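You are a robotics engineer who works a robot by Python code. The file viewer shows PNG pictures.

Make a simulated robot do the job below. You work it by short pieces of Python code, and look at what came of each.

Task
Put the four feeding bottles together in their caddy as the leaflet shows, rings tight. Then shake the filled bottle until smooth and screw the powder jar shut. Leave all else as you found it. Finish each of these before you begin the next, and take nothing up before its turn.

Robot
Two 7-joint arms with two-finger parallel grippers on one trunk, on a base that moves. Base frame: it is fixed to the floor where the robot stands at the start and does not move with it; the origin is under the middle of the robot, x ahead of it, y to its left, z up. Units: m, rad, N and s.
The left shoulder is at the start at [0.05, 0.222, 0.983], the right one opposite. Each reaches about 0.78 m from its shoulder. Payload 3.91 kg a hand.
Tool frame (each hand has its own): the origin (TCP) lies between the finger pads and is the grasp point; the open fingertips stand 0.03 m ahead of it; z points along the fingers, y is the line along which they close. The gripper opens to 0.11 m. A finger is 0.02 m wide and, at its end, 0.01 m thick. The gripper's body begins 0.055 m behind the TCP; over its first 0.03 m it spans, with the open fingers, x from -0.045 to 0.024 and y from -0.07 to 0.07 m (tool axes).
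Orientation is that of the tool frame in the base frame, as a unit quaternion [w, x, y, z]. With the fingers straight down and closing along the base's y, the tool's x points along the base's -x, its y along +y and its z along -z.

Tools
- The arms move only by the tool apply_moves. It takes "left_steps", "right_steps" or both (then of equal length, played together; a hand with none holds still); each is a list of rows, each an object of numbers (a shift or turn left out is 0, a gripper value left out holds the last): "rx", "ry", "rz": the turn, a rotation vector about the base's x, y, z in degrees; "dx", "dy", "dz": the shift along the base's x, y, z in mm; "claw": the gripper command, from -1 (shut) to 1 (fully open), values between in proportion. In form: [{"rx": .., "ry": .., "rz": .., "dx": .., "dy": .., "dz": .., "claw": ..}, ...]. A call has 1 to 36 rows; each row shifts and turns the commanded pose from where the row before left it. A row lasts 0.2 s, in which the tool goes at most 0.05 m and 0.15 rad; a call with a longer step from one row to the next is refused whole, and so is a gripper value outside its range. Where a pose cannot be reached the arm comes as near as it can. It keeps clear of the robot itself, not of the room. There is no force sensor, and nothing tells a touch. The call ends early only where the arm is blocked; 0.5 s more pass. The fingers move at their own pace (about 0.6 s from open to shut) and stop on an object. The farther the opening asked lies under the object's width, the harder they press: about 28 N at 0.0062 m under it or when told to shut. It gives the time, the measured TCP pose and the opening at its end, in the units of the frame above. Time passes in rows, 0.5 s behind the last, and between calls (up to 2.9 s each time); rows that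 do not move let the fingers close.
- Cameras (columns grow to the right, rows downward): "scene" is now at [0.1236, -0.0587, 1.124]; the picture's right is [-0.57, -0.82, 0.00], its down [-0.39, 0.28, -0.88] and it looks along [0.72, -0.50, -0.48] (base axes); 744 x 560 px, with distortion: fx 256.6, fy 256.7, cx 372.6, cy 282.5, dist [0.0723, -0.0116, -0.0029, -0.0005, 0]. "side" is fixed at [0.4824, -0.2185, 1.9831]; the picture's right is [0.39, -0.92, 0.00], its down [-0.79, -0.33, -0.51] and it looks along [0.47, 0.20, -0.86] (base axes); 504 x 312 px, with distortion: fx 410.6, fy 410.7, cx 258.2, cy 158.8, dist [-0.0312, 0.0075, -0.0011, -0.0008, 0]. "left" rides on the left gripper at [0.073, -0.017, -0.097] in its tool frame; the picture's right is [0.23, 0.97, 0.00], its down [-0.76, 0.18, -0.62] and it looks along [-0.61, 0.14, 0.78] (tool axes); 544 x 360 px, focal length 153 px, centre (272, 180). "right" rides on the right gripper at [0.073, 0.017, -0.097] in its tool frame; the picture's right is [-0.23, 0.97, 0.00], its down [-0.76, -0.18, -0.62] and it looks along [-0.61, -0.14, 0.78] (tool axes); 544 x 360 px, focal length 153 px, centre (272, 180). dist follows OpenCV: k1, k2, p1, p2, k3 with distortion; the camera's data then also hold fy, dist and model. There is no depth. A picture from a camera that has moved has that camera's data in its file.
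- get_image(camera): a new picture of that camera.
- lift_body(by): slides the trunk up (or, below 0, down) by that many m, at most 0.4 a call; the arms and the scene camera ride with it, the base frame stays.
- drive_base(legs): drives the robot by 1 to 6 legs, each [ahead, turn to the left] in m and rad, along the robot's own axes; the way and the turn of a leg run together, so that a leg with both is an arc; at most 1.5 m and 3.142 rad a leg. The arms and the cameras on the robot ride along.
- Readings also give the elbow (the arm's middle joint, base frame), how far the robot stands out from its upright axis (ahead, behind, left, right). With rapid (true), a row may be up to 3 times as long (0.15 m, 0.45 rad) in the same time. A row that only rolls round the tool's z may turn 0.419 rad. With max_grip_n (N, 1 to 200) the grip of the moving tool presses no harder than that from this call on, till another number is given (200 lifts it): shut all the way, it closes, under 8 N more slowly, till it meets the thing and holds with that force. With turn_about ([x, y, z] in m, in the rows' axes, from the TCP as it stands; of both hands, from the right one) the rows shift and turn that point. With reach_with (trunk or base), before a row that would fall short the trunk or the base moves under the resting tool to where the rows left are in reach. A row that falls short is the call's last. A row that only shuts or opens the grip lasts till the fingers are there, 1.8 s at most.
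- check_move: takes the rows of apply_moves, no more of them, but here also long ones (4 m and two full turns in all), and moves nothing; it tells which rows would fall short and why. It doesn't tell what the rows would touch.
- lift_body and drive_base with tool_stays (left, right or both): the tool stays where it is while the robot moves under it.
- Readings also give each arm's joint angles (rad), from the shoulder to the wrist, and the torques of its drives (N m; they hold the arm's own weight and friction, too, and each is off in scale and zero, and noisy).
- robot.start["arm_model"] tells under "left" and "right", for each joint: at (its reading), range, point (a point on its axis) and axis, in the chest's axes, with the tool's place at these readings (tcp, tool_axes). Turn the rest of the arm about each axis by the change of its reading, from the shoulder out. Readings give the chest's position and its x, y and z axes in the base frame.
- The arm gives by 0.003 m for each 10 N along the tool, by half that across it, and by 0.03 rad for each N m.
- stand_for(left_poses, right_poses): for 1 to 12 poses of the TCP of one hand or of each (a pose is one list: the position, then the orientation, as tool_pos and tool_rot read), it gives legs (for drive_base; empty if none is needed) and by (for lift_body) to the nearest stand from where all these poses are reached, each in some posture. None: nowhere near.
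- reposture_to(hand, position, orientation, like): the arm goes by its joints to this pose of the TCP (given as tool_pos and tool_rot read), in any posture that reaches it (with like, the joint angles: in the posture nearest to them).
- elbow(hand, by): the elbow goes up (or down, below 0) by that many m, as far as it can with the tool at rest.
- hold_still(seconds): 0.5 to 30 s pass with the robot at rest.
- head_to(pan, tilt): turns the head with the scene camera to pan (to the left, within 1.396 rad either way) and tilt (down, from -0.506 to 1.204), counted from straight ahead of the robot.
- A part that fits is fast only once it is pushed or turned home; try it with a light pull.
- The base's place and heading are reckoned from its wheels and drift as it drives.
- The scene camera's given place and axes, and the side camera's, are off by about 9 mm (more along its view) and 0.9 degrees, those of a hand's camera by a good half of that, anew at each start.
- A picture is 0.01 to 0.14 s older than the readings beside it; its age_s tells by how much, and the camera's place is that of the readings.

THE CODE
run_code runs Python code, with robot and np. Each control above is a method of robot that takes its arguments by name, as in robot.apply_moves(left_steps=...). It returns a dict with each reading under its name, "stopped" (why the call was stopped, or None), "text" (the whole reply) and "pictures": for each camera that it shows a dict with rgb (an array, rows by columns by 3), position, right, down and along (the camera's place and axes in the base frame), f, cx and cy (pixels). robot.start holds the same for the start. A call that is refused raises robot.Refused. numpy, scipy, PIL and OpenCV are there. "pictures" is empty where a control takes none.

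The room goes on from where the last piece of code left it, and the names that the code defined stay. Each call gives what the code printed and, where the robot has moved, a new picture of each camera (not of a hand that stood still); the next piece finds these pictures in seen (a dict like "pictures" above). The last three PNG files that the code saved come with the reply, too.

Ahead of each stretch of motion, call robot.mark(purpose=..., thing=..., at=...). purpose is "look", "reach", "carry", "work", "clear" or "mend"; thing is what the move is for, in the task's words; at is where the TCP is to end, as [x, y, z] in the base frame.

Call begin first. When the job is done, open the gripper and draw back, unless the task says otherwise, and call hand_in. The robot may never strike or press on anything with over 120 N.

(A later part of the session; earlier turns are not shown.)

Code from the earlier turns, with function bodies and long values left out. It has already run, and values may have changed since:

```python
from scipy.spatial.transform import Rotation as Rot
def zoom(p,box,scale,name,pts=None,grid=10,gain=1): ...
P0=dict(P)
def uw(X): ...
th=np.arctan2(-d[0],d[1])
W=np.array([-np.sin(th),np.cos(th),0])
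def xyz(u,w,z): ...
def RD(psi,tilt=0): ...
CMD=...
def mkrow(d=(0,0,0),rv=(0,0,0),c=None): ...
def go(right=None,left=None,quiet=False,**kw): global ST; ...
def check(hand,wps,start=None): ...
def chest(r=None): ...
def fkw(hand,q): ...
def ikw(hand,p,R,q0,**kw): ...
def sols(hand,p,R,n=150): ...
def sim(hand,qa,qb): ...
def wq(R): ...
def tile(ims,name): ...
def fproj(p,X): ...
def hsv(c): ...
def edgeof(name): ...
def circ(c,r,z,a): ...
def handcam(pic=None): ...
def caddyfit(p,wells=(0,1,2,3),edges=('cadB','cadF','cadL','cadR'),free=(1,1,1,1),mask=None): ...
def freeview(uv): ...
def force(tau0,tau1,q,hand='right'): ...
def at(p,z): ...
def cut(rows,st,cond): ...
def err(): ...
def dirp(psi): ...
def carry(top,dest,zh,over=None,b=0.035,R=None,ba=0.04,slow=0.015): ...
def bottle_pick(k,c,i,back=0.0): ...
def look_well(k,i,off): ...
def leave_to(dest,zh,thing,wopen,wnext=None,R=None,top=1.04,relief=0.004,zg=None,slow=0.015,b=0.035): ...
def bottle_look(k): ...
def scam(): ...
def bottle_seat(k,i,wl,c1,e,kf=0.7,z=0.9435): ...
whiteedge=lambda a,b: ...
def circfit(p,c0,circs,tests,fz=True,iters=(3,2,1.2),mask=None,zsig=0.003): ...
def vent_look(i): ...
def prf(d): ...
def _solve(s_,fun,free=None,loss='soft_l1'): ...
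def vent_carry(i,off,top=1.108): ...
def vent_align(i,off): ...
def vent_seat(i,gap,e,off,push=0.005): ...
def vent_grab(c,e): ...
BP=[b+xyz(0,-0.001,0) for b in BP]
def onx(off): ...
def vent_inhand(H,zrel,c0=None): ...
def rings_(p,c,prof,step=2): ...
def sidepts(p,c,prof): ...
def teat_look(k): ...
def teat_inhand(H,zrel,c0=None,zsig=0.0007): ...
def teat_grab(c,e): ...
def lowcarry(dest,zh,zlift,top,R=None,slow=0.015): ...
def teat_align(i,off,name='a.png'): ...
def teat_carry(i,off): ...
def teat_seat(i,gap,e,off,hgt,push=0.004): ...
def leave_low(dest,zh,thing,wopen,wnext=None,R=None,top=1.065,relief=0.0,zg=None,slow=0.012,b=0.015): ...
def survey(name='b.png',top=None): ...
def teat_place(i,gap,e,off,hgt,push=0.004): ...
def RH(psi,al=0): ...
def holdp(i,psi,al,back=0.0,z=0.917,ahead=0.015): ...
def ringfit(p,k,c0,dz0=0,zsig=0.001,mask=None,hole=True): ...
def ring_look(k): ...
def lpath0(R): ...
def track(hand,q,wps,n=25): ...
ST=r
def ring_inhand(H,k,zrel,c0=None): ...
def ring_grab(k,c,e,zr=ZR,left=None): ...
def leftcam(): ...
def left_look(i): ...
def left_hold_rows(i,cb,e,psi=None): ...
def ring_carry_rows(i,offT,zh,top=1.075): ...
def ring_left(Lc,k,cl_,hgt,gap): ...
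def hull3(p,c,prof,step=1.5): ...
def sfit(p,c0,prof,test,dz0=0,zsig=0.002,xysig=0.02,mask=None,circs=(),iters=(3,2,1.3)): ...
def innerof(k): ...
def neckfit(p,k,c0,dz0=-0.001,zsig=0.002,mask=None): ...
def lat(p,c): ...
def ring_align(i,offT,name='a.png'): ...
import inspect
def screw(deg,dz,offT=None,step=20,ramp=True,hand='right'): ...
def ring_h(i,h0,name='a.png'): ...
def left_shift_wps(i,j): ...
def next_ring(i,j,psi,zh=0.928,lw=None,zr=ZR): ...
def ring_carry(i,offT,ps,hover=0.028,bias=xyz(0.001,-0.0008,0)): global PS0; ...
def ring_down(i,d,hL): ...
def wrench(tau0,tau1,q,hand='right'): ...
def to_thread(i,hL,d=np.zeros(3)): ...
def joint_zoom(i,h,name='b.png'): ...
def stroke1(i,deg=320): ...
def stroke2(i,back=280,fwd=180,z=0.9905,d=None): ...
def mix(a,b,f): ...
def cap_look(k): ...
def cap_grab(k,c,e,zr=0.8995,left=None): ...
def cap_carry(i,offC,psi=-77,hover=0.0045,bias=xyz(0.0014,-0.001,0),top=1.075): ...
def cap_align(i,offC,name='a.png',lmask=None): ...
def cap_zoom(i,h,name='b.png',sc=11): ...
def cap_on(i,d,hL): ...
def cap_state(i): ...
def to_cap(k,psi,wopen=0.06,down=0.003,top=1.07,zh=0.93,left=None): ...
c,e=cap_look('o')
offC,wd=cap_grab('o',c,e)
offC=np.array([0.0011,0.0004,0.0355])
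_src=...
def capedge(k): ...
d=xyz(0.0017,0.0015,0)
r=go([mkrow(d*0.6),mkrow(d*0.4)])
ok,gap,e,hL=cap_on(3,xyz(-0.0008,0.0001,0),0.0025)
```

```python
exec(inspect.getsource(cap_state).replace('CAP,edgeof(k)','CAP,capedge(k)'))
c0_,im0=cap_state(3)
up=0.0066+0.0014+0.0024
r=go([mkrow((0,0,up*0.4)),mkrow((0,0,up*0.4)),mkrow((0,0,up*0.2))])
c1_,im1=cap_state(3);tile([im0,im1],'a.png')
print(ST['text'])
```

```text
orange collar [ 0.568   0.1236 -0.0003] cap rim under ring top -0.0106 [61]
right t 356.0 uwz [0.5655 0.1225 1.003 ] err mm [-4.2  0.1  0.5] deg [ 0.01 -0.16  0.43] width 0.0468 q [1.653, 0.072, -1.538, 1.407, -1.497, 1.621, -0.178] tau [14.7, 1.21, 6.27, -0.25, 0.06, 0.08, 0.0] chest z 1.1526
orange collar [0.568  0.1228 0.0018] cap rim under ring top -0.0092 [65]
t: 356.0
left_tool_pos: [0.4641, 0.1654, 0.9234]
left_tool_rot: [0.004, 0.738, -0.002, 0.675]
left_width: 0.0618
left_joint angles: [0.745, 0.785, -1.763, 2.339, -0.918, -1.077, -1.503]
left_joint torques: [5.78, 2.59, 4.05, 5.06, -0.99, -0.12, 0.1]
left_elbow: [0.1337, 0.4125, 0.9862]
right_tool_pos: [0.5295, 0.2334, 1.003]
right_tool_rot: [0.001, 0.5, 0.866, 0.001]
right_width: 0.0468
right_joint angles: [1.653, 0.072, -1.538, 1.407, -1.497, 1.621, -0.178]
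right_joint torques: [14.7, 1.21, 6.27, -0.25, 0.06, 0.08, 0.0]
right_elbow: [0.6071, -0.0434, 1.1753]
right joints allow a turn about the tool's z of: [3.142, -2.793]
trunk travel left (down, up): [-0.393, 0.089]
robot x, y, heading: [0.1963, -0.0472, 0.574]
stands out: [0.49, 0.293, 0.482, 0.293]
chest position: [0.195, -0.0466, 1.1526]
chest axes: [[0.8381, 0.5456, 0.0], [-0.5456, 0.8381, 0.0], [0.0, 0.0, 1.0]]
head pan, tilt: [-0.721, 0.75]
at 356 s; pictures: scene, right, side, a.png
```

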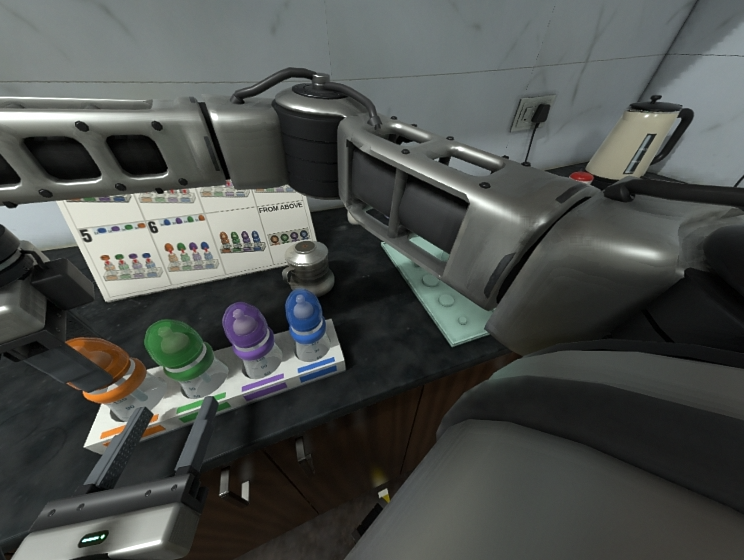

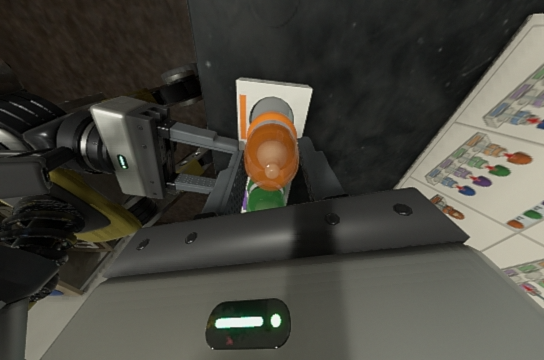

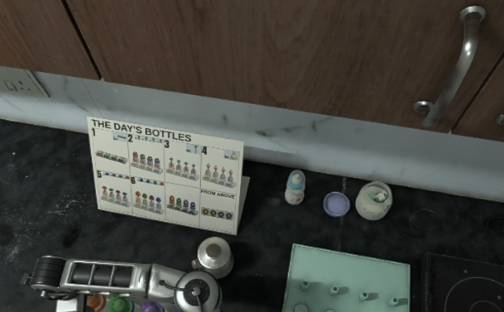

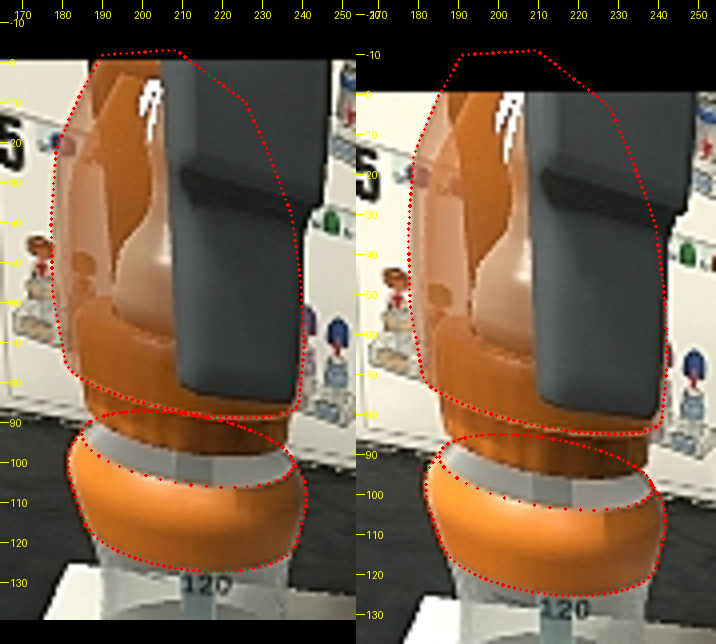

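```python
CP,CR=chest()
FB=xyz(0.984,-0.312,0);LD=xyz(0.980,-0.437,0);JR=xyz(0.998,-0.543,0)
def pose(p,R): return list(map(float,p))+list(map(float,wq(R)))
def gp(c,z,psi,al,ahead=0.015,back=0.0):
    R=RH(psi,al);return at(c,z)-R.apply([0,0,1])*(ahead+back),R
def showsols(hand,p,R,n=60):
    for q in sorted(sols(hand,p,R,n),key=lambda q:q[0]): print('  ',np.round(q,2),'elbow',uw(fkw(hand,q)[2][3]))
for nm,(p,R) in dict(bottle=gp(FB,0.91,-3,15),lid=gp(LD,0.868,-14,45,0.018),jar=gp(JR,0.905,-22,8)).items():
    print(nm,robot.stand_for(right_poses=[pose(p,R)])['text'][:200])
for u_,w_ in ((0.57,-0.24),(0.55,-0.225),(0.54,-0.21)):
    print(u_,w_,robot.stand_for(left_poses=[pose(xyz(u_,w_,0.985),RD(0)),pose(xyz(u_,w_,1.04),RD(0))])['text'][:200])
    showsols('left',xyz(u_,w_,0.985),RD(0),40)
```

```text
bottle legs: []
by: -0.2
lid legs: [[0.0, 1.107], [-0.1677, 0.0], [0.0, -0.583]]
by: -0.1
jar legs: [[0.0, 1.107], [-0.1677, 0.0], [0.0, -0.583]]
by: -0.1
0.57 -0.24 legs: [[0.0, 0.983], [-0.2704, 0.0], [0.0, -1.506]]
by: 0.0
0.55 -0.225 legs: [[0.0, 0.588], [-0.2704, 0.0], [0.0, -1.112]]
by: 0.0
0.54 -0.21 legs: [[0.0, 1.107], [-0.1677, 0.0], [0.0, -1.63]]
by: 0.0
at 356 s; pictures: scene, side
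```

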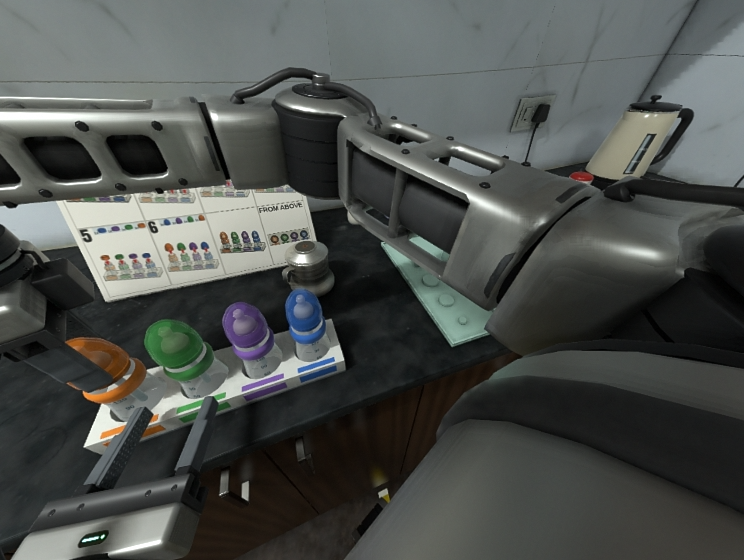

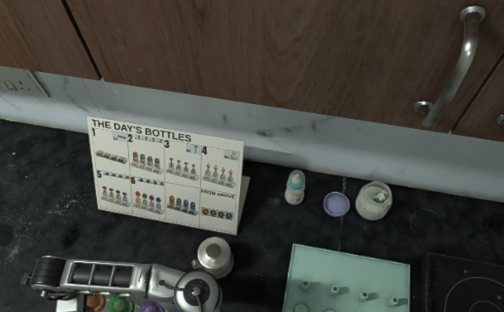

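```python
H=handcam();ps_=robot.get_image(camera='scene')['pictures']['scene']
ang=np.linspace(0,2*np.pi,120);bc=np.array([0.1963,-0.0472])
def vis(p,P):
    P=np.array(P);d=(P-np.array(p['position']))@np.array(p['along']);return fproj(p,P[d>0.05])
pts=np.vstack([vis(H,circ(bc,0.293,0.0,ang)),vis(H,[xyz(0.487,w_,0.1) for w_ in np.linspace(-1,0.6,60)])])
zoom(H,(0,20,260,300),4,'a.png',pts=pts,grid=20,gain=2.2)
pts=np.vstack([vis(ps_,circ(bc,0.293,0.0,ang))])
zoom(ps_,(280,400,460,560),6,'b.png',pts=pts,grid=20,gain=2.5)
print([ (k,type(globals()[k])) for k in ['P','P0','P1','P2','P3','P4','P5','P6','P7','P8','S3','S5','S9','R3','L3']])
```

```text
[('P', <class 'dict'>), ('P0', <class 'dict'>), ('P1', <class 'dict'>), ('P2', <class 'dict'>), ('P3', <class 'dict'>), ('P4', <class 'dict'>), ('P5', <class 'dict'>), ('P6', <class 'dict'>), ('P7', <class 'dict'>), ('P8', <class 'dict'>), ('S3', <class 'dict'>), ('S5', <class 'dict'>), ('S9', <class 'dict'>), ('R3', <class 'dict'>), ('L3', <class 'dict'>)]
at 356 s; pictures: a.png, b.png
```

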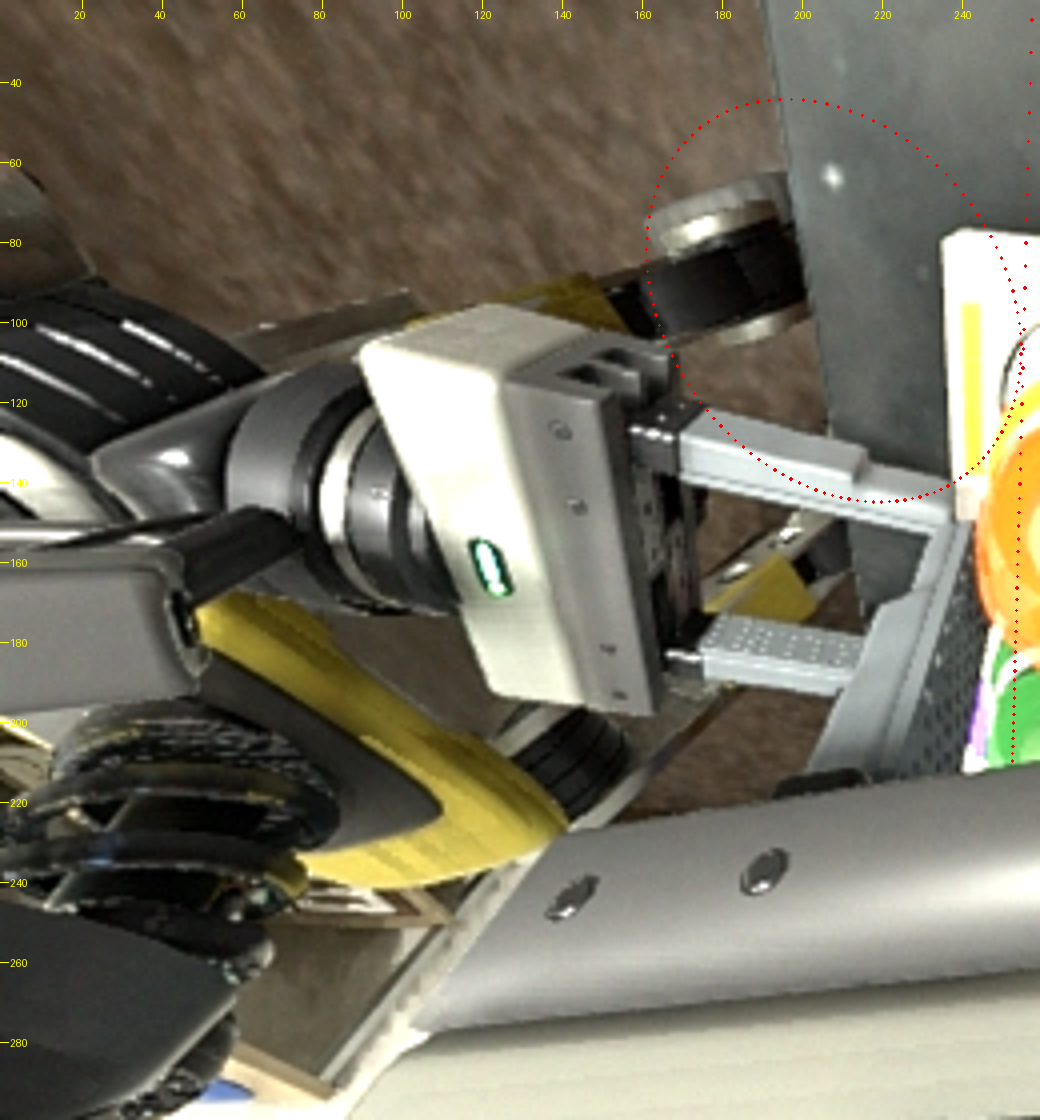

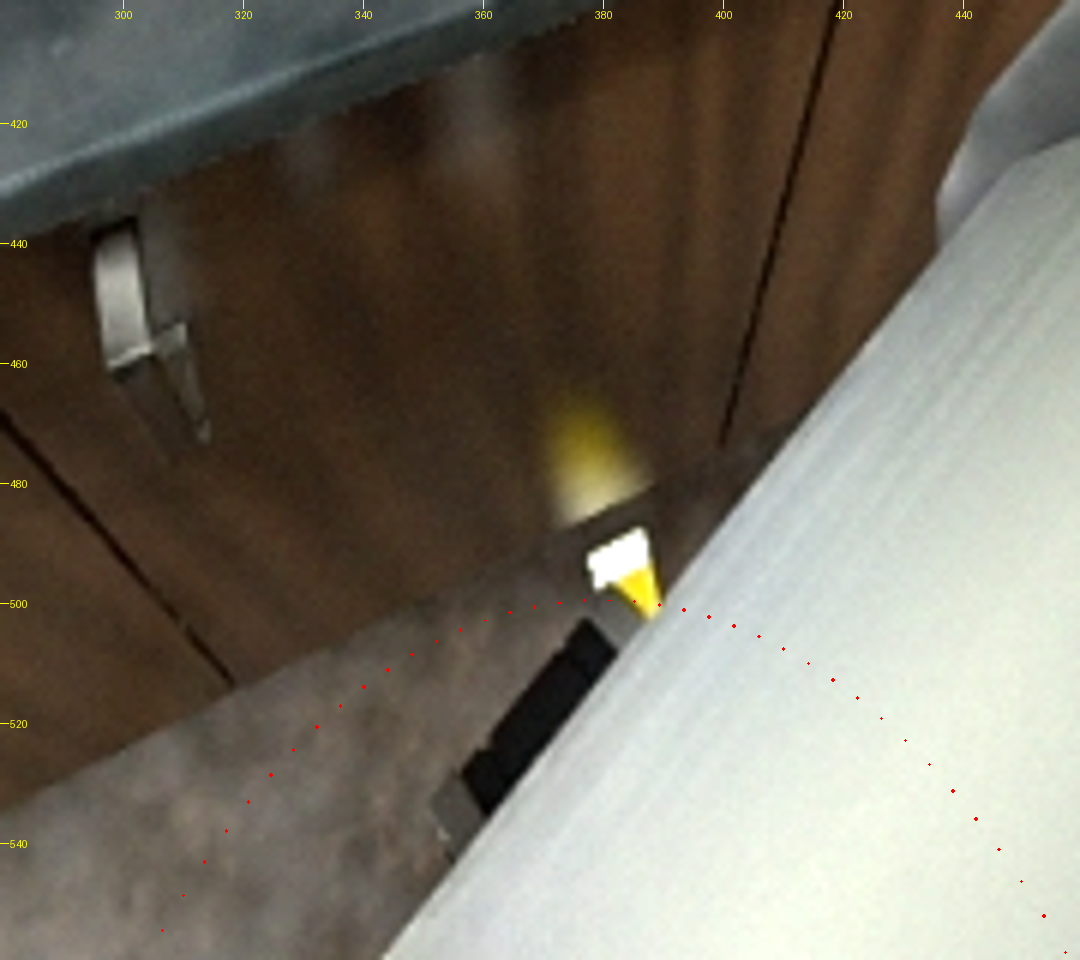

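```python
def getp(P,c): return P[c] if c in P else P
tgt=xyz(0.175,-0.40,0)
ims=[]
for nm in ['P0','P1','P2','P3','P4','P5','P6','P7','P8']:
    Q=globals()[nm];print(nm,[(c,np.round(uw(np.array(Q[c]['position'])),2),np.round(uw(np.array(Q[c]['along'])),2)) for c in Q if c in('scene','right')])
p=P0['scene'];zoom(p,(0,0,744,560),1.6,'a.png',pts=vis(p,circ(tgt[:2],0.293,0.0,ang)),grid=50,gain=1.8)
p=P0['right'];zoom(p,(0,0,544,360),2,'b.png',pts=vis(p,circ(tgt[:2],0.293,0.0,ang)),grid=50,gain=1.8)
```

```text
P0 [('scene', array([ 0.11, -0.08,  1.12]), array([ 0.6 , -0.64, -0.48])), ('right', array([ 0.23, -0.32,  1.22]), array([ 0.57, -0.26, -0.78]))]
P1 [('scene', array([ 0.14, -0.01,  1.13]), array([ 0.92, -0.05, -0.39])), ('right', array([ 0.23, -0.32,  1.22]), array([ 0.57, -0.26, -0.78]))]
Traceback (most recent call last):
  File "code164", line 5, in <module>
    Q=globals()[nm];print(nm,[(c,np.round(uw(np.array(Q[c]['position'])),2),np.round(uw(np.array(Q[c]['along'])),2)) for c in Q if c in('scene','right')])
                                                      ~~~~^^^^^^^^^^^^
IndexError: only integers, slices (`:`), ellipsis (`...`), numpy.newaxis (`None`) and integer or boolean arrays are valid indices
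at 356 s; pictures: none, as the robot has not moved
```

```python
p=P0['scene'];zoom(p,(0,0,744,560),1.6,'a.png',pts=vis(p,circ(tgt[:2],0.293,0.0,ang)),grid=50,gain=1.8)
p=P0['right'];zoom(p,(0,0,544,360),2,'b.png',pts=vis(p,circ(tgt[:2],0.293,0.0,ang)),grid=50,gain=1.8)
p=P0['left'];zoom(p,(0,0,544,360),2,'c.png',pts=vis(p,circ(tgt[:2],0.293,0.0,ang)),grid=50,gain=1.8)
```

```text
at 356 s; pictures: a.png, b.png, c.png
```

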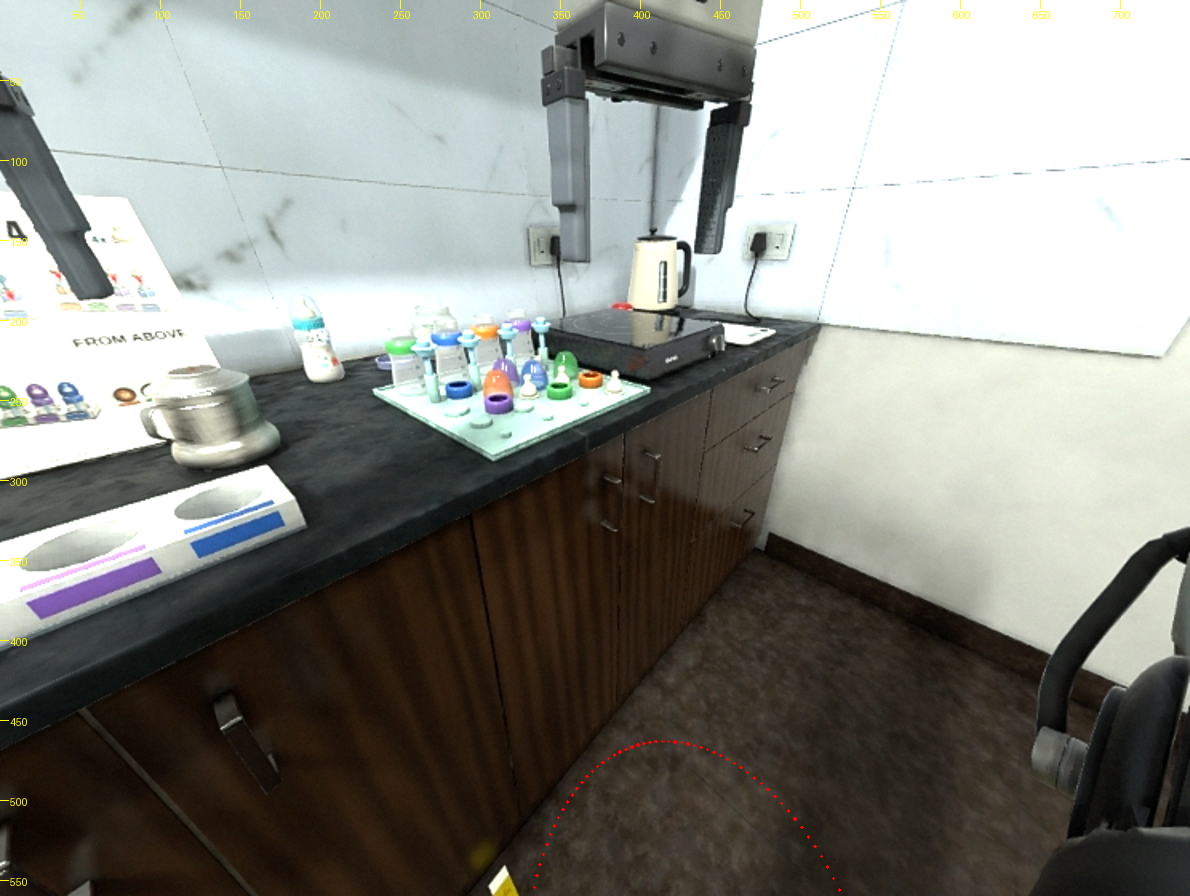

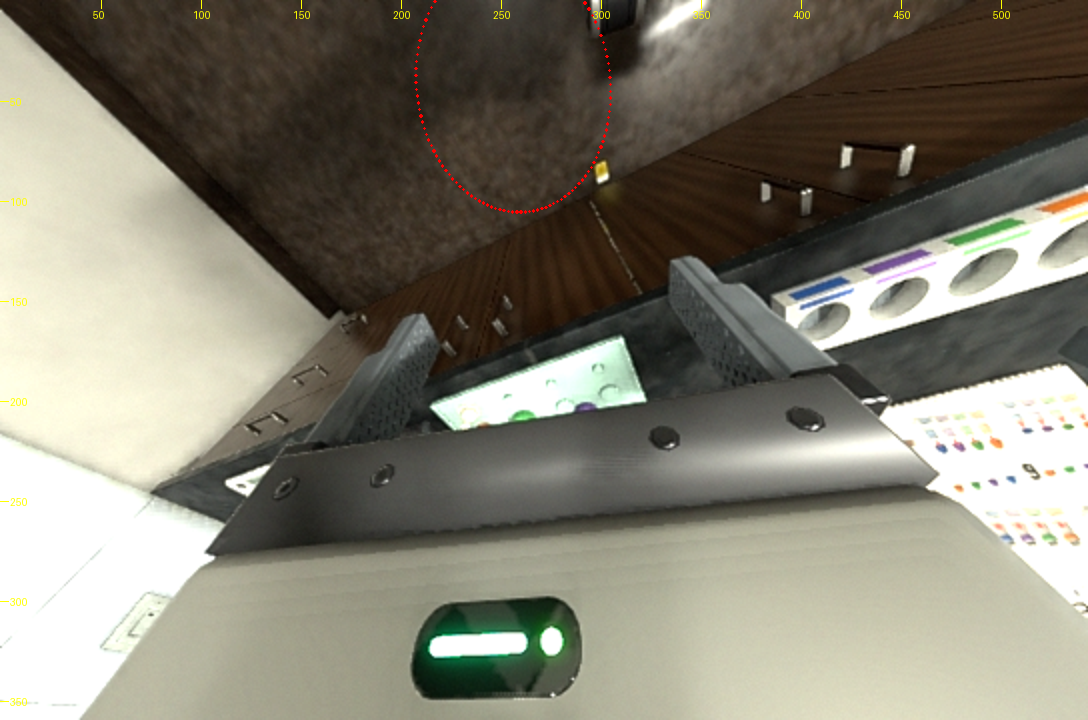

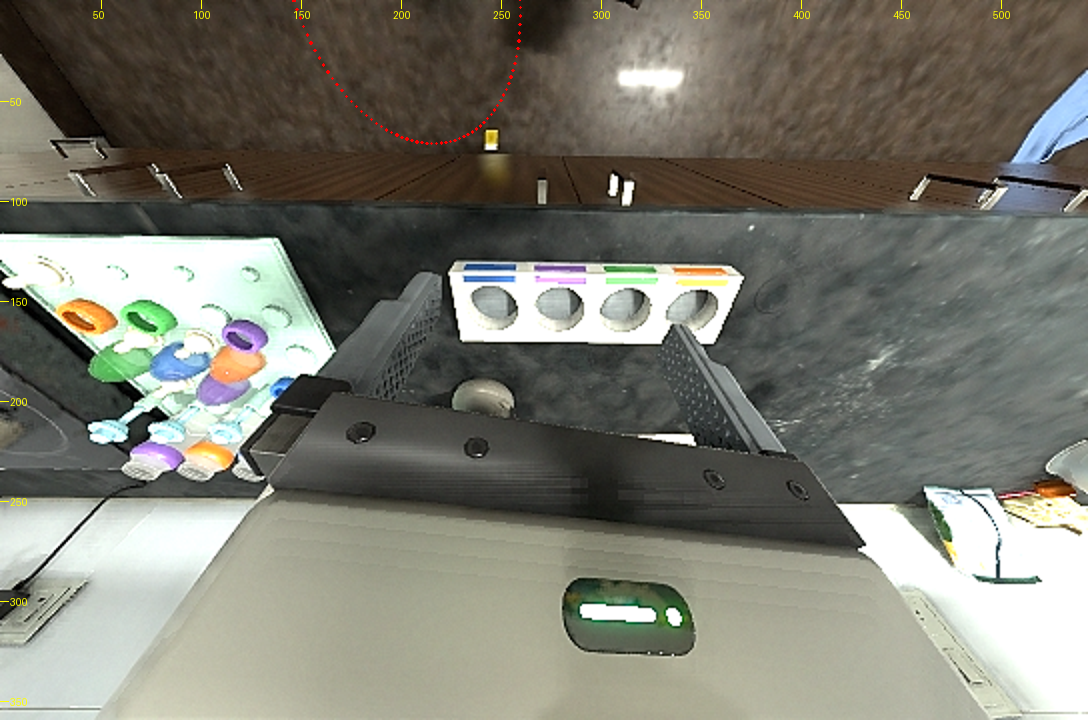

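```python
def setstand(u_,w_,h,z=1.15):
    global CP,CR
    CP=xyz(u_,w_,z);CR=Rot.from_euler('z',np.radians(h)+th).as_matrix()
def Rzx(zd,xd):
    zd=np.array(zd,float);zd/=np.linalg.norm(zd);xd=np.array(xd,float);xd-=zd*(xd@zd);xd/=np.linalg.norm(xd)
    return Rot.from_matrix(np.c_[xd,np.cross(zd,xd),zd])
def dr(a,el=0): return xyz(np.cos(np.radians(a))*np.cos(np.radians(el)),np.sin(np.radians(a))*np.cos(np.radians(el)),np.sin(np.radians(el)))
def ptrack(hand,q,wps):
    t=track(hand,np.array(q,float),wps,n=30)
    for w,x in zip(wps,t): print('  ',w.get('n','').ljust(10),x[0],'err',x[1],'elbow',np.round(x[2],2))
    return t[-1][0]
def tostand(p,R,frm,to):
    # a pose that rides along from stand frm to stand to
    dR=Rot.from_euler('z',np.radians(to[2]-frm[2]));return xyz(to[0],to[1],0)+dR.apply(p-xyz(frm[0],frm[1],0)),dR*R
CP,CR=chest();S_old=(uw(CP)[0],uw(CP)[1],np.degrees(np.arctan2(CR[1,0],CR[0,0])-th));S_new=(0.175,-0.40,30);print(S_old)
# ready poses at the new stand
pR,RR=xyz(0.62,-0.47,1.12),RH(25,35)
pL,RL=xyz(0.50,-0.12,1.13),RH(-5,10)
pR0,RR0=tostand(pR,RR,S_new,S_old);pL0,RL0=tostand(pL,RL,S_new,S_old);print(uw(pR0),uw(pL0))
print('right');p0=CMD['right'][0]
qR_=ptrack('right',ST['right_joint angles'],[dict(p=at(p0,1.08),n='up'),dict(p=xyz(0.60,-0.05,1.11),R=RD(-135),n='mid'),dict(p=pR0,R=RR0,n='ready')])
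print('left');p0=CMD['left'][0]
qL_=ptrack('left',ST['left_joint angles'],[dict(p=p0+xyz(-0.01,0.02,0.1),n='up'),dict(p=pL0,R=RL0,n='ready')])
setstand(*S_new)
print('right at new stand')
def W_(pR_,n): return dict(p=pR_[0],R=pR_[1],n=n)
HO=xyz(0.61,-0.23,1.12);AL=40
nL=dr(175,10);zt=None
def ho_right(n,al,HO):
    yv=np.cross(n,np.cross([0,0,1.],n));yv/=np.linalg.norm(yv)   # up, square to n
    s=np.cross(yv,n)  # level, square to n
    if s@W<0: s=-s    # points to the left
    a=np.radians(al);zt=n*np.sin(a)+s*np.cos(a);xt=-n*np.cos(a)+s*np.sin(a)
    R=Rzx(zt,xt);return HO-zt*0.018,R
WS=xyz(0.56,-0.24,0)
q=ptrack('right',qR_,[W_(gp(FB,0.93,21,20,back=0.12),'pre bottle'),W_(gp(FB,0.91,21,20),'bottle'),W_(gp(FB,1.02,21,20),'lift'),W_(gp(xyz(0.80,-0.42,0),1.10,21,20),'shake'),W_(gp(xyz(0.80,-0.42,0),1.22,21,20),'shake hi'),W_(gp(FB,0.91,21,20),'back'),W_(gp(FB,0.91,21,20,back=0.08),'out'),
   W_(gp(LD,0.868,11,AL,0.018,0.05),'pre lid'),W_(gp(LD,0.868,11,AL,0.018),'lid'),W_(gp(LD,1.0,11,AL,0.018),'lift'),W_(ho_right(nL,AL,HO),'handover'),W_((ho_right(nL,AL,HO)[0]+xyz(0.05,-0.08,0),ho_right(nL,AL,HO)[1]),'leave'),
   W_(gp(JR,0.96,2,8,back=0.12),'pre jar'),W_(gp(JR,0.91,2,8),'jar'),W_(gp(JR,0.99,2,8),'lift'),W_(gp(WS,0.99,55,8),'near'),W_(gp(WS,0.91,55,8),'down')])
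print('left at new stand')
RLh=Rzx(-nL,[0,0,1.])
q=ptrack('left',qL_,[dict(p=HO+nL*0.08,R=RLh,n='pre'),dict(p=HO+nL*0.022,n='handover'),dict(p=at(WS,1.15),R=RD(180+60),n='down'),dict(p=at(WS,0.985),n='on jar')])
CP,CR=chest()
```

```text
(np.float64(0.18169648013958042), np.float64(-0.08475228082409969), np.float64(21.497446885077558))
[ 0.6115 -0.2198  1.12  ] [0.5445 0.1441 1.13  ]
right
   up         [ 1.78  0.05 -1.45  1.32 -1.4   1.75 -0.22] err 0.0 elbow [ 0.58 -0.16  1.22]
   mid        [ 1.87  0.62 -1.45  1.8  -1.26  1.8   0.83] err 0.0001 elbow [ 0.59 -0.33  1.23]
   ready      [ 1.99  1.48 -1.47  2.48 -1.9   1.43  1.08] err 0.0488 elbow [ 0.46 -0.53  1.17]
left
   up         [ 0.25  0.73 -0.98  2.48 -0.5  -0.77 -2.1 ] err 0.0394 elbow [0.14 0.34 0.93]
   ready      [ 1.01  0.93 -0.92  2.48  0.45 -0.97 -2.17] err 0.0425 elbow [0.22 0.41 1.06]
right at new stand
   pre bottle [ 1.79  0.94 -2.13  1.7  -2.83  0.83  1.72] err 0.032 elbow [ 0.61 -0.67  1.18]
   bottle     [ 1.55  0.54 -2.19  0.91 -2.83  0.43  1.86] err 0.0349 elbow [ 0.63 -0.56  1.13]
   lift       [ 1.66  0.68 -1.95  1.15 -2.71  0.56  1.53] err 0.0284 elbow [ 0.63 -0.6   1.16]
   shake      [ 1.98  1.31 -1.94  2.2  -2.67  1.04  1.41] err 0.0002 elbow [ 0.55 -0.77  1.18]
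   shake hi   [ 2.22  1.24 -1.8   2.08 -2.26  1.15  1.12] err 0.0 elbow [ 0.55 -0.76  1.22]
   back       [ 1.54  0.54 -2.18  0.91 -2.83  0.43  1.85] err 0.0271 elbow [ 0.63 -0.56  1.13]
   out        [ 1.73  0.8  -2.2   1.46 -2.83  0.71  1.81] err 0.038 elbow [ 0.62 -0.63  1.17]
   pre lid    [ 1.56  0.95 -1.96  1.36 -2.42  0.69  1.32] err 0.0437 elbow [ 0.61 -0.67  1.14]
   lid        [ 1.47  0.8  -1.97  1.06 -2.32  0.54  1.24] err 0.0 elbow [ 0.62 -0.63  1.12]
   lift       [ 1.75  0.89 -1.94  1.21 -2.08  0.76  0.97] err 0.0 elbow [ 0.61 -0.66  1.18]
   handover   [ 1.24  0.89 -1.28  1.61 -0.09  0.97  0.1 ] err 0.0 elbow [ 0.61 -0.66  1.09]
   leave      [ 1.23  1.04 -1.25  1.48 -0.06  1.24  0.1 ] err 0.0 elbow [ 0.59 -0.7   1.1 ]
   pre jar    [ 0.7  -0.37  1.09  1.88 -2.83  0.81 -1.06] err 0.0404 elbow [ 0.45 -0.39  0.94]
   jar        [ 0.84 -0.07  1.14  1.16 -2.63  0.45 -1.32] err 0.0046 elbow [ 0.53 -0.45  0.96]
   lift       [ 1.27 -0.2   1.62  1.32 -2.83  0.68 -1.71] err 0.0167 elbow [ 0.55 -0.39  1.06]
   near       [-0.34 -0.37 -0.24  2.44 -2.83  0.89 -0.68] err 0.0191 elbow [ 0.21 -0.51  0.88]
   down       [-0.43 -0.21 -0.22  2.25 -2.64  0.58 -0.76] err 0.0012 elbow [ 0.21 -0.56  0.88]
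left at new stand
   pre        [ 1.12  0.44 -1.1   2.44  0.21 -1.39 -2.1 ] err 0.0011 elbow [0.27 0.04 1.04]
   handover   [ 1.12  0.36 -1.14  2.22  0.18 -1.25 -2.13] err 0.0 elbow [0.29 0.02 1.03]
   down       [ 1.8  -0.01 -1.21  1.27  1.7  -1.98 -1.26] err 0.0002 elbow [ 0.37 -0.06  1.22]
   on jar     [ 1.5   0.07 -1.41  1.49  1.49 -1.72 -1.21] err 0.0001 elbow [ 0.36 -0.03  1.13]
at 356 s; pictures: none, as the robot has not moved
```

```python
setstand(*S_new)
pR,RR=gp(FB,0.91,21,18,back=0.0)[0]-dr(21)*0.21+[0,0,0.17],RH(21,18)
print('ready',uw(pR))
cands=[q for q in sols('right',pR,RR,120) if q[5]<0]
for q in sorted(cands,key=lambda q:fkw('right',q)[2][3][2]): print(np.round(q,2),np.round(uw(fkw('right',q)[2][3]),2))
```

```text
ready [ 0.7746 -0.3924  1.0846]
[ 0.45  0.22  0.05  2.21  0.04 -1.43 -2.97] [ 0.49 -0.55  0.9 ]
[ 0.5  -0.11  0.22  2.21 -0.07 -1.42  2.97] [ 0.45 -0.46  0.9 ]
[ 0.58 -0.37  0.39  2.21 -0.15 -1.39  2.68] [ 0.43 -0.4   0.93]
[ 0.52  0.74 -0.27  2.21  0.2  -1.36 -2.43] [ 0.54 -0.67  0.97]
[ 0.78  1.06 -0.67  2.21  0.28 -1.27 -2.06] [ 0.56 -0.73  1.05]
[ 1.02  1.16 -0.96  2.21  0.3  -1.23 -1.91] [ 0.57 -0.74  1.09]
[ 1.99  1.18 -2.07  2.21  0.32 -1.11 -1.52] [ 0.57 -0.74  1.19]
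[-0.93  2.03  0.81  2.21  0.32 -1.08 -1.4 ] [ 0.57 -0.73  1.23]
[ 2.35  1.04 -2.5   2.21  0.31 -1.05 -1.29] [ 0.56 -0.72  1.25]
[-0.66  2.22  0.45  2.21  0.3  -1.   -1.12] [ 0.56 -0.7   1.29]
[-0.54  2.45  0.23  2.21  0.25 -0.93 -0.83] [ 0.54 -0.66  1.34]
at 356 s; pictures: none, as the robot has not moved
```

```python
setstand(*S_new)
pR,RR=xyz(0.735,-0.41,1.11),RH(21,22)
qr,e_,_=ikw('right',pR,RR,np.array([1.1,1.2,-1.05,2.3,0.35,-1.25,-1.9]));print('ready',np.round(qr,2),e_,uw(fkw('right',qr)[2][3]))
def ho_poses(HO,zt,n_az,n_el,al,flip=1):
    n=dr(n_az,n_el);s=zt-n*(zt@n);s/=np.linalg.norm(s);a=np.radians(al)
    zt=n*np.sin(a)+s*np.cos(a);xt=-n*np.cos(a)+s*np.sin(a);Rr=Rzx(zt,xt);yr=Rr.apply([0,1,0])
    Rl=Rzx(-n,yr*flip*np.sign(yr[2]));return (HO-zt*0.018,Rr),(HO+n*0.022,Rl),n
HO=xyz(0.60,-0.25,1.17);AL=40
hr,hl,nL=ho_poses(HO,dr(80,-20),112,20,AL)
print('right z',uw(hr[1].apply([0,0,1])),'x',uw(hr[1].apply([1,0,0])),'left x',uw(hl[1].apply([1,0,0])))
q=ptrack('right',qr,[W_(gp(FB,0.92,21,18,back=0.10),'pre bottle'),W_(gp(FB,0.91,21,18),'bottle'),W_(gp(FB,1.02,21,18),'lift'),W_(gp(xyz(0.82,-0.42,0),1.06,21,18),'shake'),W_(gp(xyz(0.82,-0.42,0),1.18,21,18),'shake hi'),W_(gp(FB,0.91,21,18),'back'),W_(gp(FB,0.91,21,18,back=0.08),'out'),
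   W_(gp(LD,0.868,11,AL,0.018,0.05),'pre lid'),W_(gp(LD,0.868,11,AL,0.018),'lid'),W_(gp(LD,1.0,11,AL,0.018),'lift'),W_(hr,'handover'),W_((hr[0]-hr[1].apply([0,0,0.07]),hr[1]),'leave'),
   W_(gp(JR,0.98,2,12,back=0.14),'pre jar'),W_(gp(JR,0.91,2,8),'jar'),W_(gp(JR,0.99,2,8),'lift'),W_(gp(WS,0.99,55,8),'near'),W_(gp(WS,0.91,55,8),'down')])
CP,CR=chest();p0=CMD['left'][0]
print('left')
pl_,Rl_=hl[0]+nL*0.13,hl[1]
a,b=tostand(pl_,Rl_,S_new,S_old);print(uw(a))
for mid in (xyz(0.52,0.16,1.02),):
  ql=ptrack('left',ST['left_joint angles'],[dict(p=mid,R=RH(-20,20),n='up'),dict(p=a,R=b,n='ready')])
setstand(*S_new)
q=ptrack('left',ql,[dict(p=hl[0],n='handover'),dict(p=at(WS,1.15),R=RD(180-30),n='down'),dict(p=at(WS,0.985),n='on jar')])
CP,CR=chest()
```

```text
ready [ 1.17  1.25 -0.99  2.36  0.51 -1.35 -1.91] 2.5694184973316844e-05 [ 0.5594 -0.7544  1.1167]
right z [ 0.1548  0.9306 -0.3318] x [ 0.5894 -0.3565 -0.7249] left x [0.7928 0.0833 0.6037]
   pre bottle [ 0.95  0.89 -1.15  1.61 -0.01 -0.83 -1.78] err 0.0002 elbow [ 0.59 -0.67  1.04]
   bottle     [ 1.05  0.59 -1.17  0.96 -0.05 -0.49 -1.81] err 0.0001 elbow [ 0.6  -0.58  1.03]
   lift       [ 1.26  0.69 -1.23  1.16  0.29 -0.66 -2.05] err 0.0 elbow [ 0.62 -0.6   1.08]
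   shake      [ 1.12  1.29 -1.16  2.13  0.29 -1.01 -1.83] err 0.0001 elbow [ 0.55 -0.76  1.11]
   shake hi   [ 1.4   1.24 -1.03  2.08  0.67 -1.19 -2.12] err 0.0 elbow [ 0.57 -0.75  1.14]
   back       [ 1.06  0.59 -1.18  0.96 -0.05 -0.49 -1.8 ] err 0.0 elbow [ 0.6  -0.58  1.03]
   out        [ 0.96  0.83 -1.16  1.49 -0.04 -0.76 -1.77] err 0.0 elbow [ 0.59 -0.66  1.03]
   pre lid    [ 1.09  0.96 -1.23  1.36  0.61 -0.86 -2.13] err 0.0001 elbow [ 0.59 -0.69  1.07]
   lid        [ 1.1   0.81 -1.25  1.06  0.65 -0.72 -2.24] err 0.0 elbow [ 0.6  -0.64  1.06]
   lift       [ 1.32  0.89 -1.19  1.21  0.81 -0.98 -2.39] err 0.0 elbow [ 0.61 -0.66  1.11]
   handover   [ 1.16  0.98 -0.73  2.27  1.3  -0.92 -0.31] err 0.0 elbow [ 0.59 -0.69  1.09]
   leave      [ 1.11  1.25 -0.56  2.36  1.61 -0.86 -0.42] err 0.0 elbow [ 0.56 -0.76  1.12]
   pre jar    [ 0.77  1.43 -1.05  2.02 -0.09 -1.04 -1.45] err 0.0 elbow [ 0.52 -0.8   1.12]
   jar        [ 0.8   0.97 -1.06  1.16 -0.5  -0.63 -1.25] err 0.0002 elbow [ 0.57 -0.7   1.03]
   lift       [ 0.93  1.09 -1.08  1.34 -0.22 -0.68 -1.51] err 0.0 elbow [ 0.57 -0.72  1.07]
   near       [ 0.73  0.81 -1.36  2.45 -0.46 -1.11 -1.8 ] err 0.0 elbow [ 0.56 -0.67  0.99]
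   down       [ 0.57  0.8  -1.42  2.25 -0.76 -0.98 -1.62] err 0.0 elbow [ 0.53 -0.68  0.96]
left
[0.5909 0.1396 1.222 ]
   up         [ 1.39  1.19 -1.7   2.47  0.16 -0.6  -1.87] err 0.003 elbow [0.17 0.44 1.13]
   ready      [ 1.32  0.55 -0.68  1.49  2.14 -1.41 -2.97] err 0.0001 elbow [0.33 0.37 1.1 ]
   handover   [ 1.29  0.34 -0.84  1.57  1.95 -1.16 -2.87] err 0.0 elbow [0.3  0.03 1.08]
   down       [ 1.85  0.01 -1.29  1.28  1.77 -1.92 -2.84] err 0.0002 elbow [ 0.36 -0.06  1.24]
   on jar     [ 1.57  0.08 -1.49  1.49  1.56 -1.65 -2.78] err 0.0001 elbow [ 0.36 -0.03  1.15]
at 356 s; pictures: none, as the robot has not moved
```

```python
hr,hl,nL=ho_poses(HO,dr(80,-20),112,20,AL,flip=-1)
CP,CR=chest()
pl_,Rl_=hl[0]+nL*0.13,hl[1]
a,b=tostand(pl_,Rl_,S_new,S_old);print(uw(a))
Rm=Rot.concatenate([CMD['left'][1],b]).mean(weights=[0.7,0.3])
lw=[dict(p=CMD['left'][0]+xyz(0,0.02,0.04),n='up',b=0.04),dict(p=xyz(0.53,0.15,1.08),R=Rm,n='mid',b=0.06),dict(p=a,R=b,n='ready')]
ql=ptrack('left',ST['left_joint angles'],lw)
p0=CMD['right'][0]
rw=[dict(p=at(p0,1.075),b=0.015,n='up'),dict(p=xyz(0.60,-0.13,1.10),R=RD(-90),n='right')]
q1=ptrack('right',ST['right_joint angles'],rw)
pR0,RR0=tostand(pR,RR,S_new,S_old);print(uw(pR0))
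for t in np.linspace(0,1,9):
    p,R,pts=fkw('right',q1+(qr-q1)*t);print(np.round(uw(p),3),'z',np.round(uw(R[:,2]),2),'elbow',np.round(uw(pts[3]),2))
print(check('right',rw))
setstand(*S_new)
q=ptrack('left',ql,[dict(p=hl[0],n='handover'),dict(p=at(WS,1.15),R=RD(0),n='down'),dict(p=at(WS,0.985),R=RD(120),n='on jar')])
CP,CR=chest()
```

```text
[0.5909 0.1396 1.222 ]
   up         [ 0.83  0.88 -1.72  2.46 -0.79 -1.06 -1.55] err 0.0 elbow [0.21 0.4  1.01]
   mid        [ 1.06  1.16 -1.4   2.47 -0.47 -0.6  -1.73] err 0.0053 elbow [0.16 0.43 1.09]
   ready      [ 1.26  0.47 -0.55  1.49 -1.1   1.49 -2.92] err 0.0002 elbow [0.34 0.35 1.09]
   up         [ 1.77  0.05 -1.46  1.33 -1.41  1.74 -0.22] err 0.0 elbow [ 0.58 -0.16  1.21]
   right      [ 1.8   0.89 -1.36  1.99 -1.27  1.86 -0.03] err 0.0001 elbow [ 0.57 -0.4   1.2 ]
[ 0.7341 -0.1774  1.11  ]
[ 0.601 -0.131  1.101] z [-0.  0. -1.] elbow [ 0.57 -0.4   1.2 ]
[ 0.555 -0.068  1.106] z [-0.24  0.4  -0.89] elbow [ 0.57 -0.42  1.19]
[ 0.523 -0.019  1.149] z [-0.4   0.71 -0.58] elbow [ 0.56 -0.43  1.17]
[0.525 0.008 1.209] z [-0.37  0.91 -0.19] elbow [ 0.56 -0.44  1.16]
[0.565 0.01  1.258] z [-0.14  0.98  0.15] elbow [ 0.55 -0.45  1.15]
[ 0.629 -0.011  1.275] z [0.23 0.92 0.31] elbow [ 0.54 -0.46  1.14]
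[ 0.693 -0.052  1.249] z [0.6  0.76 0.24] elbow [ 0.53 -0.47  1.13]
[ 0.734 -0.109  1.188] z [ 0.86  0.51 -0.03] elbow [ 0.52 -0.48  1.12]
[ 0.734 -0.177  1.113] z [ 0.91  0.2  -0.37] elbow [ 0.51 -0.49  1.12]
every row is in reach
   handover   [ 1.22  0.27 -0.71  1.56 -1.29  1.26 -2.85] err 0.0 elbow [0.31 0.01 1.06]
   down       [ 1.8  -0.01 -1.21  1.27 -1.44  1.97 -2.31] err 0.0 elbow [ 0.37 -0.06  1.23]
   on jar     [ 1.54  0.08 -1.45  1.49 -1.61  1.69 -0.16] err 0.0001 elbow [ 0.36 -0.03  1.14]
at 356 s; pictures: scene, side
```

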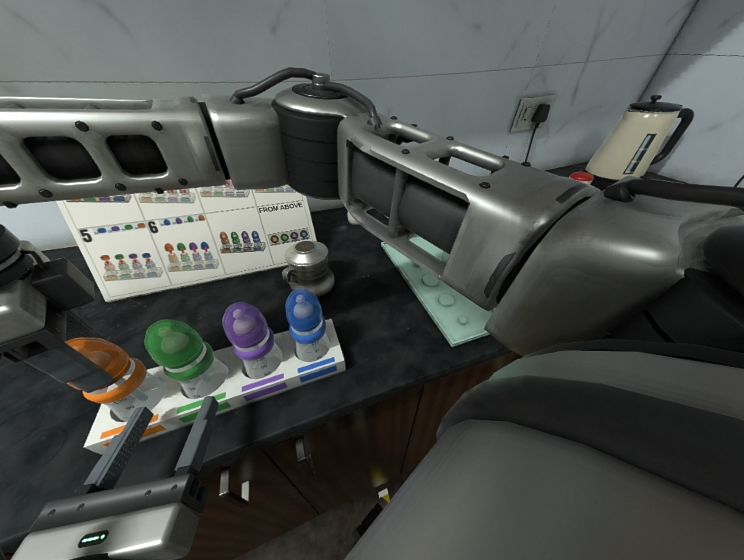

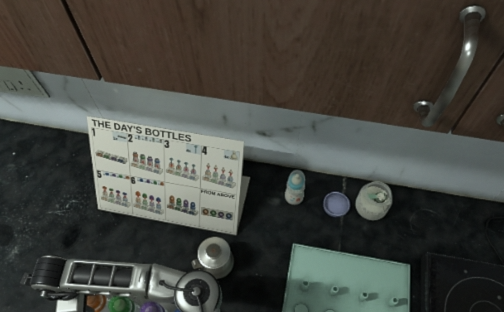

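```python
CP,CR=chest()
lw=[dict(p=CMD['left'][0]+xyz(0,0.03,0.06),R=RH(-12,12),n='up',b=0.05),dict(p=xyz(0.525,0.18,1.085),R=RH(-12,32),n='wait')]
ql=ptrack('left',ST['left_joint angles'],lw)
setstand(*S_new);pw,Rw=tostand(lw[-1]['p'],lw[-1]['R'],S_old,S_new);print('wait at new',uw(pw))
Rmid=Rzx(dr(-25,-42),dr(-25-70,30))
for roll in (-60,60):
  Rmid=RH(-25,42)*Rot.from_euler('z',roll,degrees=True)
  q=ptrack('left',ql,[dict(p=xyz(0.56,-0.10,1.15),R=Rmid,n='mid'),dict(p=hl[0]+nL*0.07,R=hl[1],n='pre'),dict(p=hl[0],n='handover'),dict(p=at(WS,1.12),R=RD(0),n='down'),dict(p=at(WS,0.985),R=RD(120),n='on jar')])
CP,CR=chest()
p0=CMD['right'][0];best=[]
for ws_ in (-0.15,-0.25):
  rw=[dict(p=at(p0,1.075),b=0.015,n='up'),dict(p=xyz(0.62,ws_,1.075),R=RD(-45),n='right')]
  q1=track('right',np.array(ST['right_joint angles']),rw)[-1][0]
  for psi in (15,30,45):
    for al in (0,15):
      for z in (1.13,1.2):
        R=RH(psi,al);wr=xyz(0.31,-0.273,0)+dr(psi-18)*0.26;p=at(wr+R.apply([0,0,0.19]),z)
        q,e_,_=ikw('right',p,R,np.array([1.4,1.1,-1.2,2.2,0.1,-0.9,-1.9]))
        P_=np.array([fkw('right',q1+(q-q1)*t)[0] for t in np.linspace(0,1,30)]);L_=np.linalg.norm(np.diff(P_,axis=0),axis=1).sum()
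        print(ws_,psi,al,z,np.round(uw(p),2),np.round(q,2),round(e_,4),'len',round(L_,2),sim('right',q1,q)[:2],'wmax',round((P_@W).max(),2))
```

```text
up         [ 0.67  0.9  -1.39  2.48 -0.47 -0.95 -1.82] err 0.0202 elbow [0.18 0.39 1.  ]
   wait       [ 1.14  1.05 -0.95  2.46  0.92 -1.14 -2.33] err 0.0322 elbow [0.2  0.43 1.1 ]
wait at new [ 0.4754 -0.0874  1.085 ]
   mid        [ 1.36  0.66 -0.85  1.88  1.42 -1.36 -1.92] err 0.0002 elbow [0.23 0.09 1.11]
   pre        [ 1.32  0.48 -0.78  1.54  2.09 -1.27  0.21] err 0.0 elbow [0.28 0.06 1.1 ]
   handover   [ 1.31  0.36 -0.87  1.56  1.99 -1.14  0.25] err 0.0 elbow [0.3  0.03 1.09]
   down       [ 1.85  0.04 -1.38  1.34  1.8  -1.82  0.84] err 0.0 elbow [ 0.36 -0.05  1.23]
   on jar     [ 1.71  0.08 -1.66  1.49  1.72 -1.51  2.97] err 0.0002 elbow [ 0.36 -0.03  1.19]
   mid        [ 2.61  0.49 -2.54  2.08  1.07 -0.06 -2.97] err 0.0639 elbow [0.17 0.   1.37]
   pre        [ 1.38  0.52 -0.87  1.54 -0.97  1.21 -2.97] err 0.0606 elbow [0.27 0.07 1.11]
   handover   [ 1.36  0.4  -0.96  1.56 -1.08  1.08 -2.92] err 0.0 elbow [0.3  0.04 1.1 ]
   down       [ 1.91  0.05 -1.46  1.34 -1.27  1.76 -2.32] err 0.0 elbow [ 0.35 -0.05  1.25]
   on jar     [ 1.82  0.06 -1.78  1.49 -1.31  1.4  -0.19] err 0.0001 elbow [ 0.36 -0.04  1.22]
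-0.15 15 0 1.13 [ 0.75 -0.24  1.13] [ 1.12  1.57 -1.22  2.36 -0.12 -0.9  -1.49] 0.0001 len 0.46 [0.138 1.065] wmax -0.04
-0.15 15 0 1.2 [ 0.75 -0.24  1.2 ] [ 1.34  1.56 -1.14  2.34  0.25 -0.92 -1.75] 0.0 len 0.52 [0.184 1.072] wmax -0.04
-0.15 15 15 1.13 [ 0.75 -0.24  1.13] [ 1.33  1.57 -1.21  2.35  0.46 -0.96 -1.86] 0.0001 len 0.54 [0.182 1.072] wmax -0.04
-0.15 15 15 1.2 [ 0.75 -0.24  1.2 ] [ 1.54  1.51 -1.14  2.29  0.76 -1.08 -2.08] 0.0 len 0.61 [0.227 1.074] wmax -0.03
-0.15 30 0 1.13 [ 0.73 -0.12  1.13] [ 1.16  1.29 -1.22  2.36 -0.07 -0.89 -1.63] 0.0 len 0.45 [0.178 1.066] wmax -0.0
-0.15 30 0 1.2 [ 0.73 -0.12  1.2 ] [ 1.38  1.28 -1.17  2.34  0.27 -0.93 -1.82] 0.0001 len 0.51 [0.196 1.073] wmax -0.0
-0.15 30 15 1.13 [ 0.72 -0.13  1.13] [ 1.38  1.3  -1.25  2.35  0.47 -0.98 -1.92] 0.0 len 0.53 [0.209 1.072] wmax -0.0
-0.15 30 15 1.2 [ 0.72 -0.13  1.2 ] [ 1.58  1.25 -1.18  2.29  0.76 -1.08 -2.07] 0.0 len 0.59 [0.219 1.074] wmax -0.0
-0.15 45 0 1.13 [ 0.68 -0.02  1.13] [ 1.2   1.03 -1.26  2.36 -0.04 -0.89 -1.73] 0.0 len 0.45 [0.16  1.066] wmax 0.04
-0.15 45 0 1.2 [ 0.68 -0.02  1.2 ] [ 1.42  1.01 -1.2   2.34  0.28 -0.94 -1.85] 0.0 len 0.5 [0.167 1.073] wmax 0.04
-0.15 45 15 1.13 [ 0.67 -0.03  1.13] [ 1.41  1.03 -1.29  2.35  0.48 -0.99 -1.95] 0.0 len 0.52 [0.181 1.072] wmax 0.04
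-0.15 45 15 1.2 [ 0.67 -0.03  1.2 ] [ 1.61  0.99 -1.22  2.29  0.76 -1.06 -2.06] 0.0 len 0.57 [0.177 1.074] wmax 0.03
-0.25 15 0 1.13 [ 0.75 -0.24  1.13] [ 1.12  1.57 -1.22  2.36 -0.12 -0.9  -1.49] 0.0001 len 0.46 [0.179 1.066] wmax -0.08
-0.25 15 0 1.2 [ 0.75 -0.24  1.2 ] [ 1.34  1.56 -1.14  2.34  0.25 -0.92 -1.75] 0.0 len 0.52 [0.197 1.073] wmax -0.08
-0.25 15 15 1.13 [ 0.75 -0.24  1.13] [ 1.33  1.57 -1.21  2.35  0.46 -0.96 -1.86] 0.0001 len 0.54 [0.21  1.072] wmax -0.08
-0.25 15 15 1.2 [ 0.75 -0.24  1.2 ] [ 1.54  1.51 -1.14  2.29  0.76 -1.08 -2.08] 0.0 len 0.6 [0.224 1.074] wmax -0.08
-0.25 30 0 1.13 [ 0.73 -0.12  1.13] [ 1.16  1.29 -1.22  2.36 -0.07 -0.89 -1.63] 0.0 len 0.46 [0.165 1.067] wmax -0.04
-0.25 30 0 1.2 [ 0.73 -0.12  1.2 ] [ 1.38  1.28 -1.17  2.34  0.27 -0.93 -1.82] 0.0001 len 0.51 [0.174 1.073] wmax -0.04
-0.25 30 15 1.13 [ 0.72 -0.13  1.13] [ 1.38  1.3  -1.25  2.35  0.47 -0.98 -1.92] 0.0 len 0.53 [0.189 1.072] wmax -0.04
-0.25 30 15 1.2 [ 0.72 -0.13  1.2 ] [ 1.58  1.25 -1.18  2.29  0.76 -1.08 -2.07] 0.0 len 0.59 [0.187 1.074] wmax -0.04
-0.25 45 0 1.13 [ 0.68 -0.02  1.13] [ 1.2   1.03 -1.26  2.36 -0.04 -0.89 -1.73] 0.0 len 0.47 [0.129 1.067] wmax 0.01
-0.25 45 0 1.2 [ 0.68 -0.02  1.2 ] [ 1.42  1.01 -1.2   2.34  0.28 -0.94 -1.85] 0.0 len 0.51 [0.136 1.073] wmax 0.01
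-0.25 45 15 1.13 [ 0.67 -0.03  1.13] [ 1.41  1.03 -1.29  2.35  0.48 -0.99 -1.95] 0.0 len 0.53 [0.155 1.072] wmax 0.01
-0.25 45 15 1.2 [ 0.67 -0.03  1.2 ] [ 1.61  0.99 -1.22  2.29  0.76 -1.06 -2.06] 0.0 len 0.58 [0.15  1.074] wmax 0.0
at 356 s; pictures: none, as the robot has not moved
```

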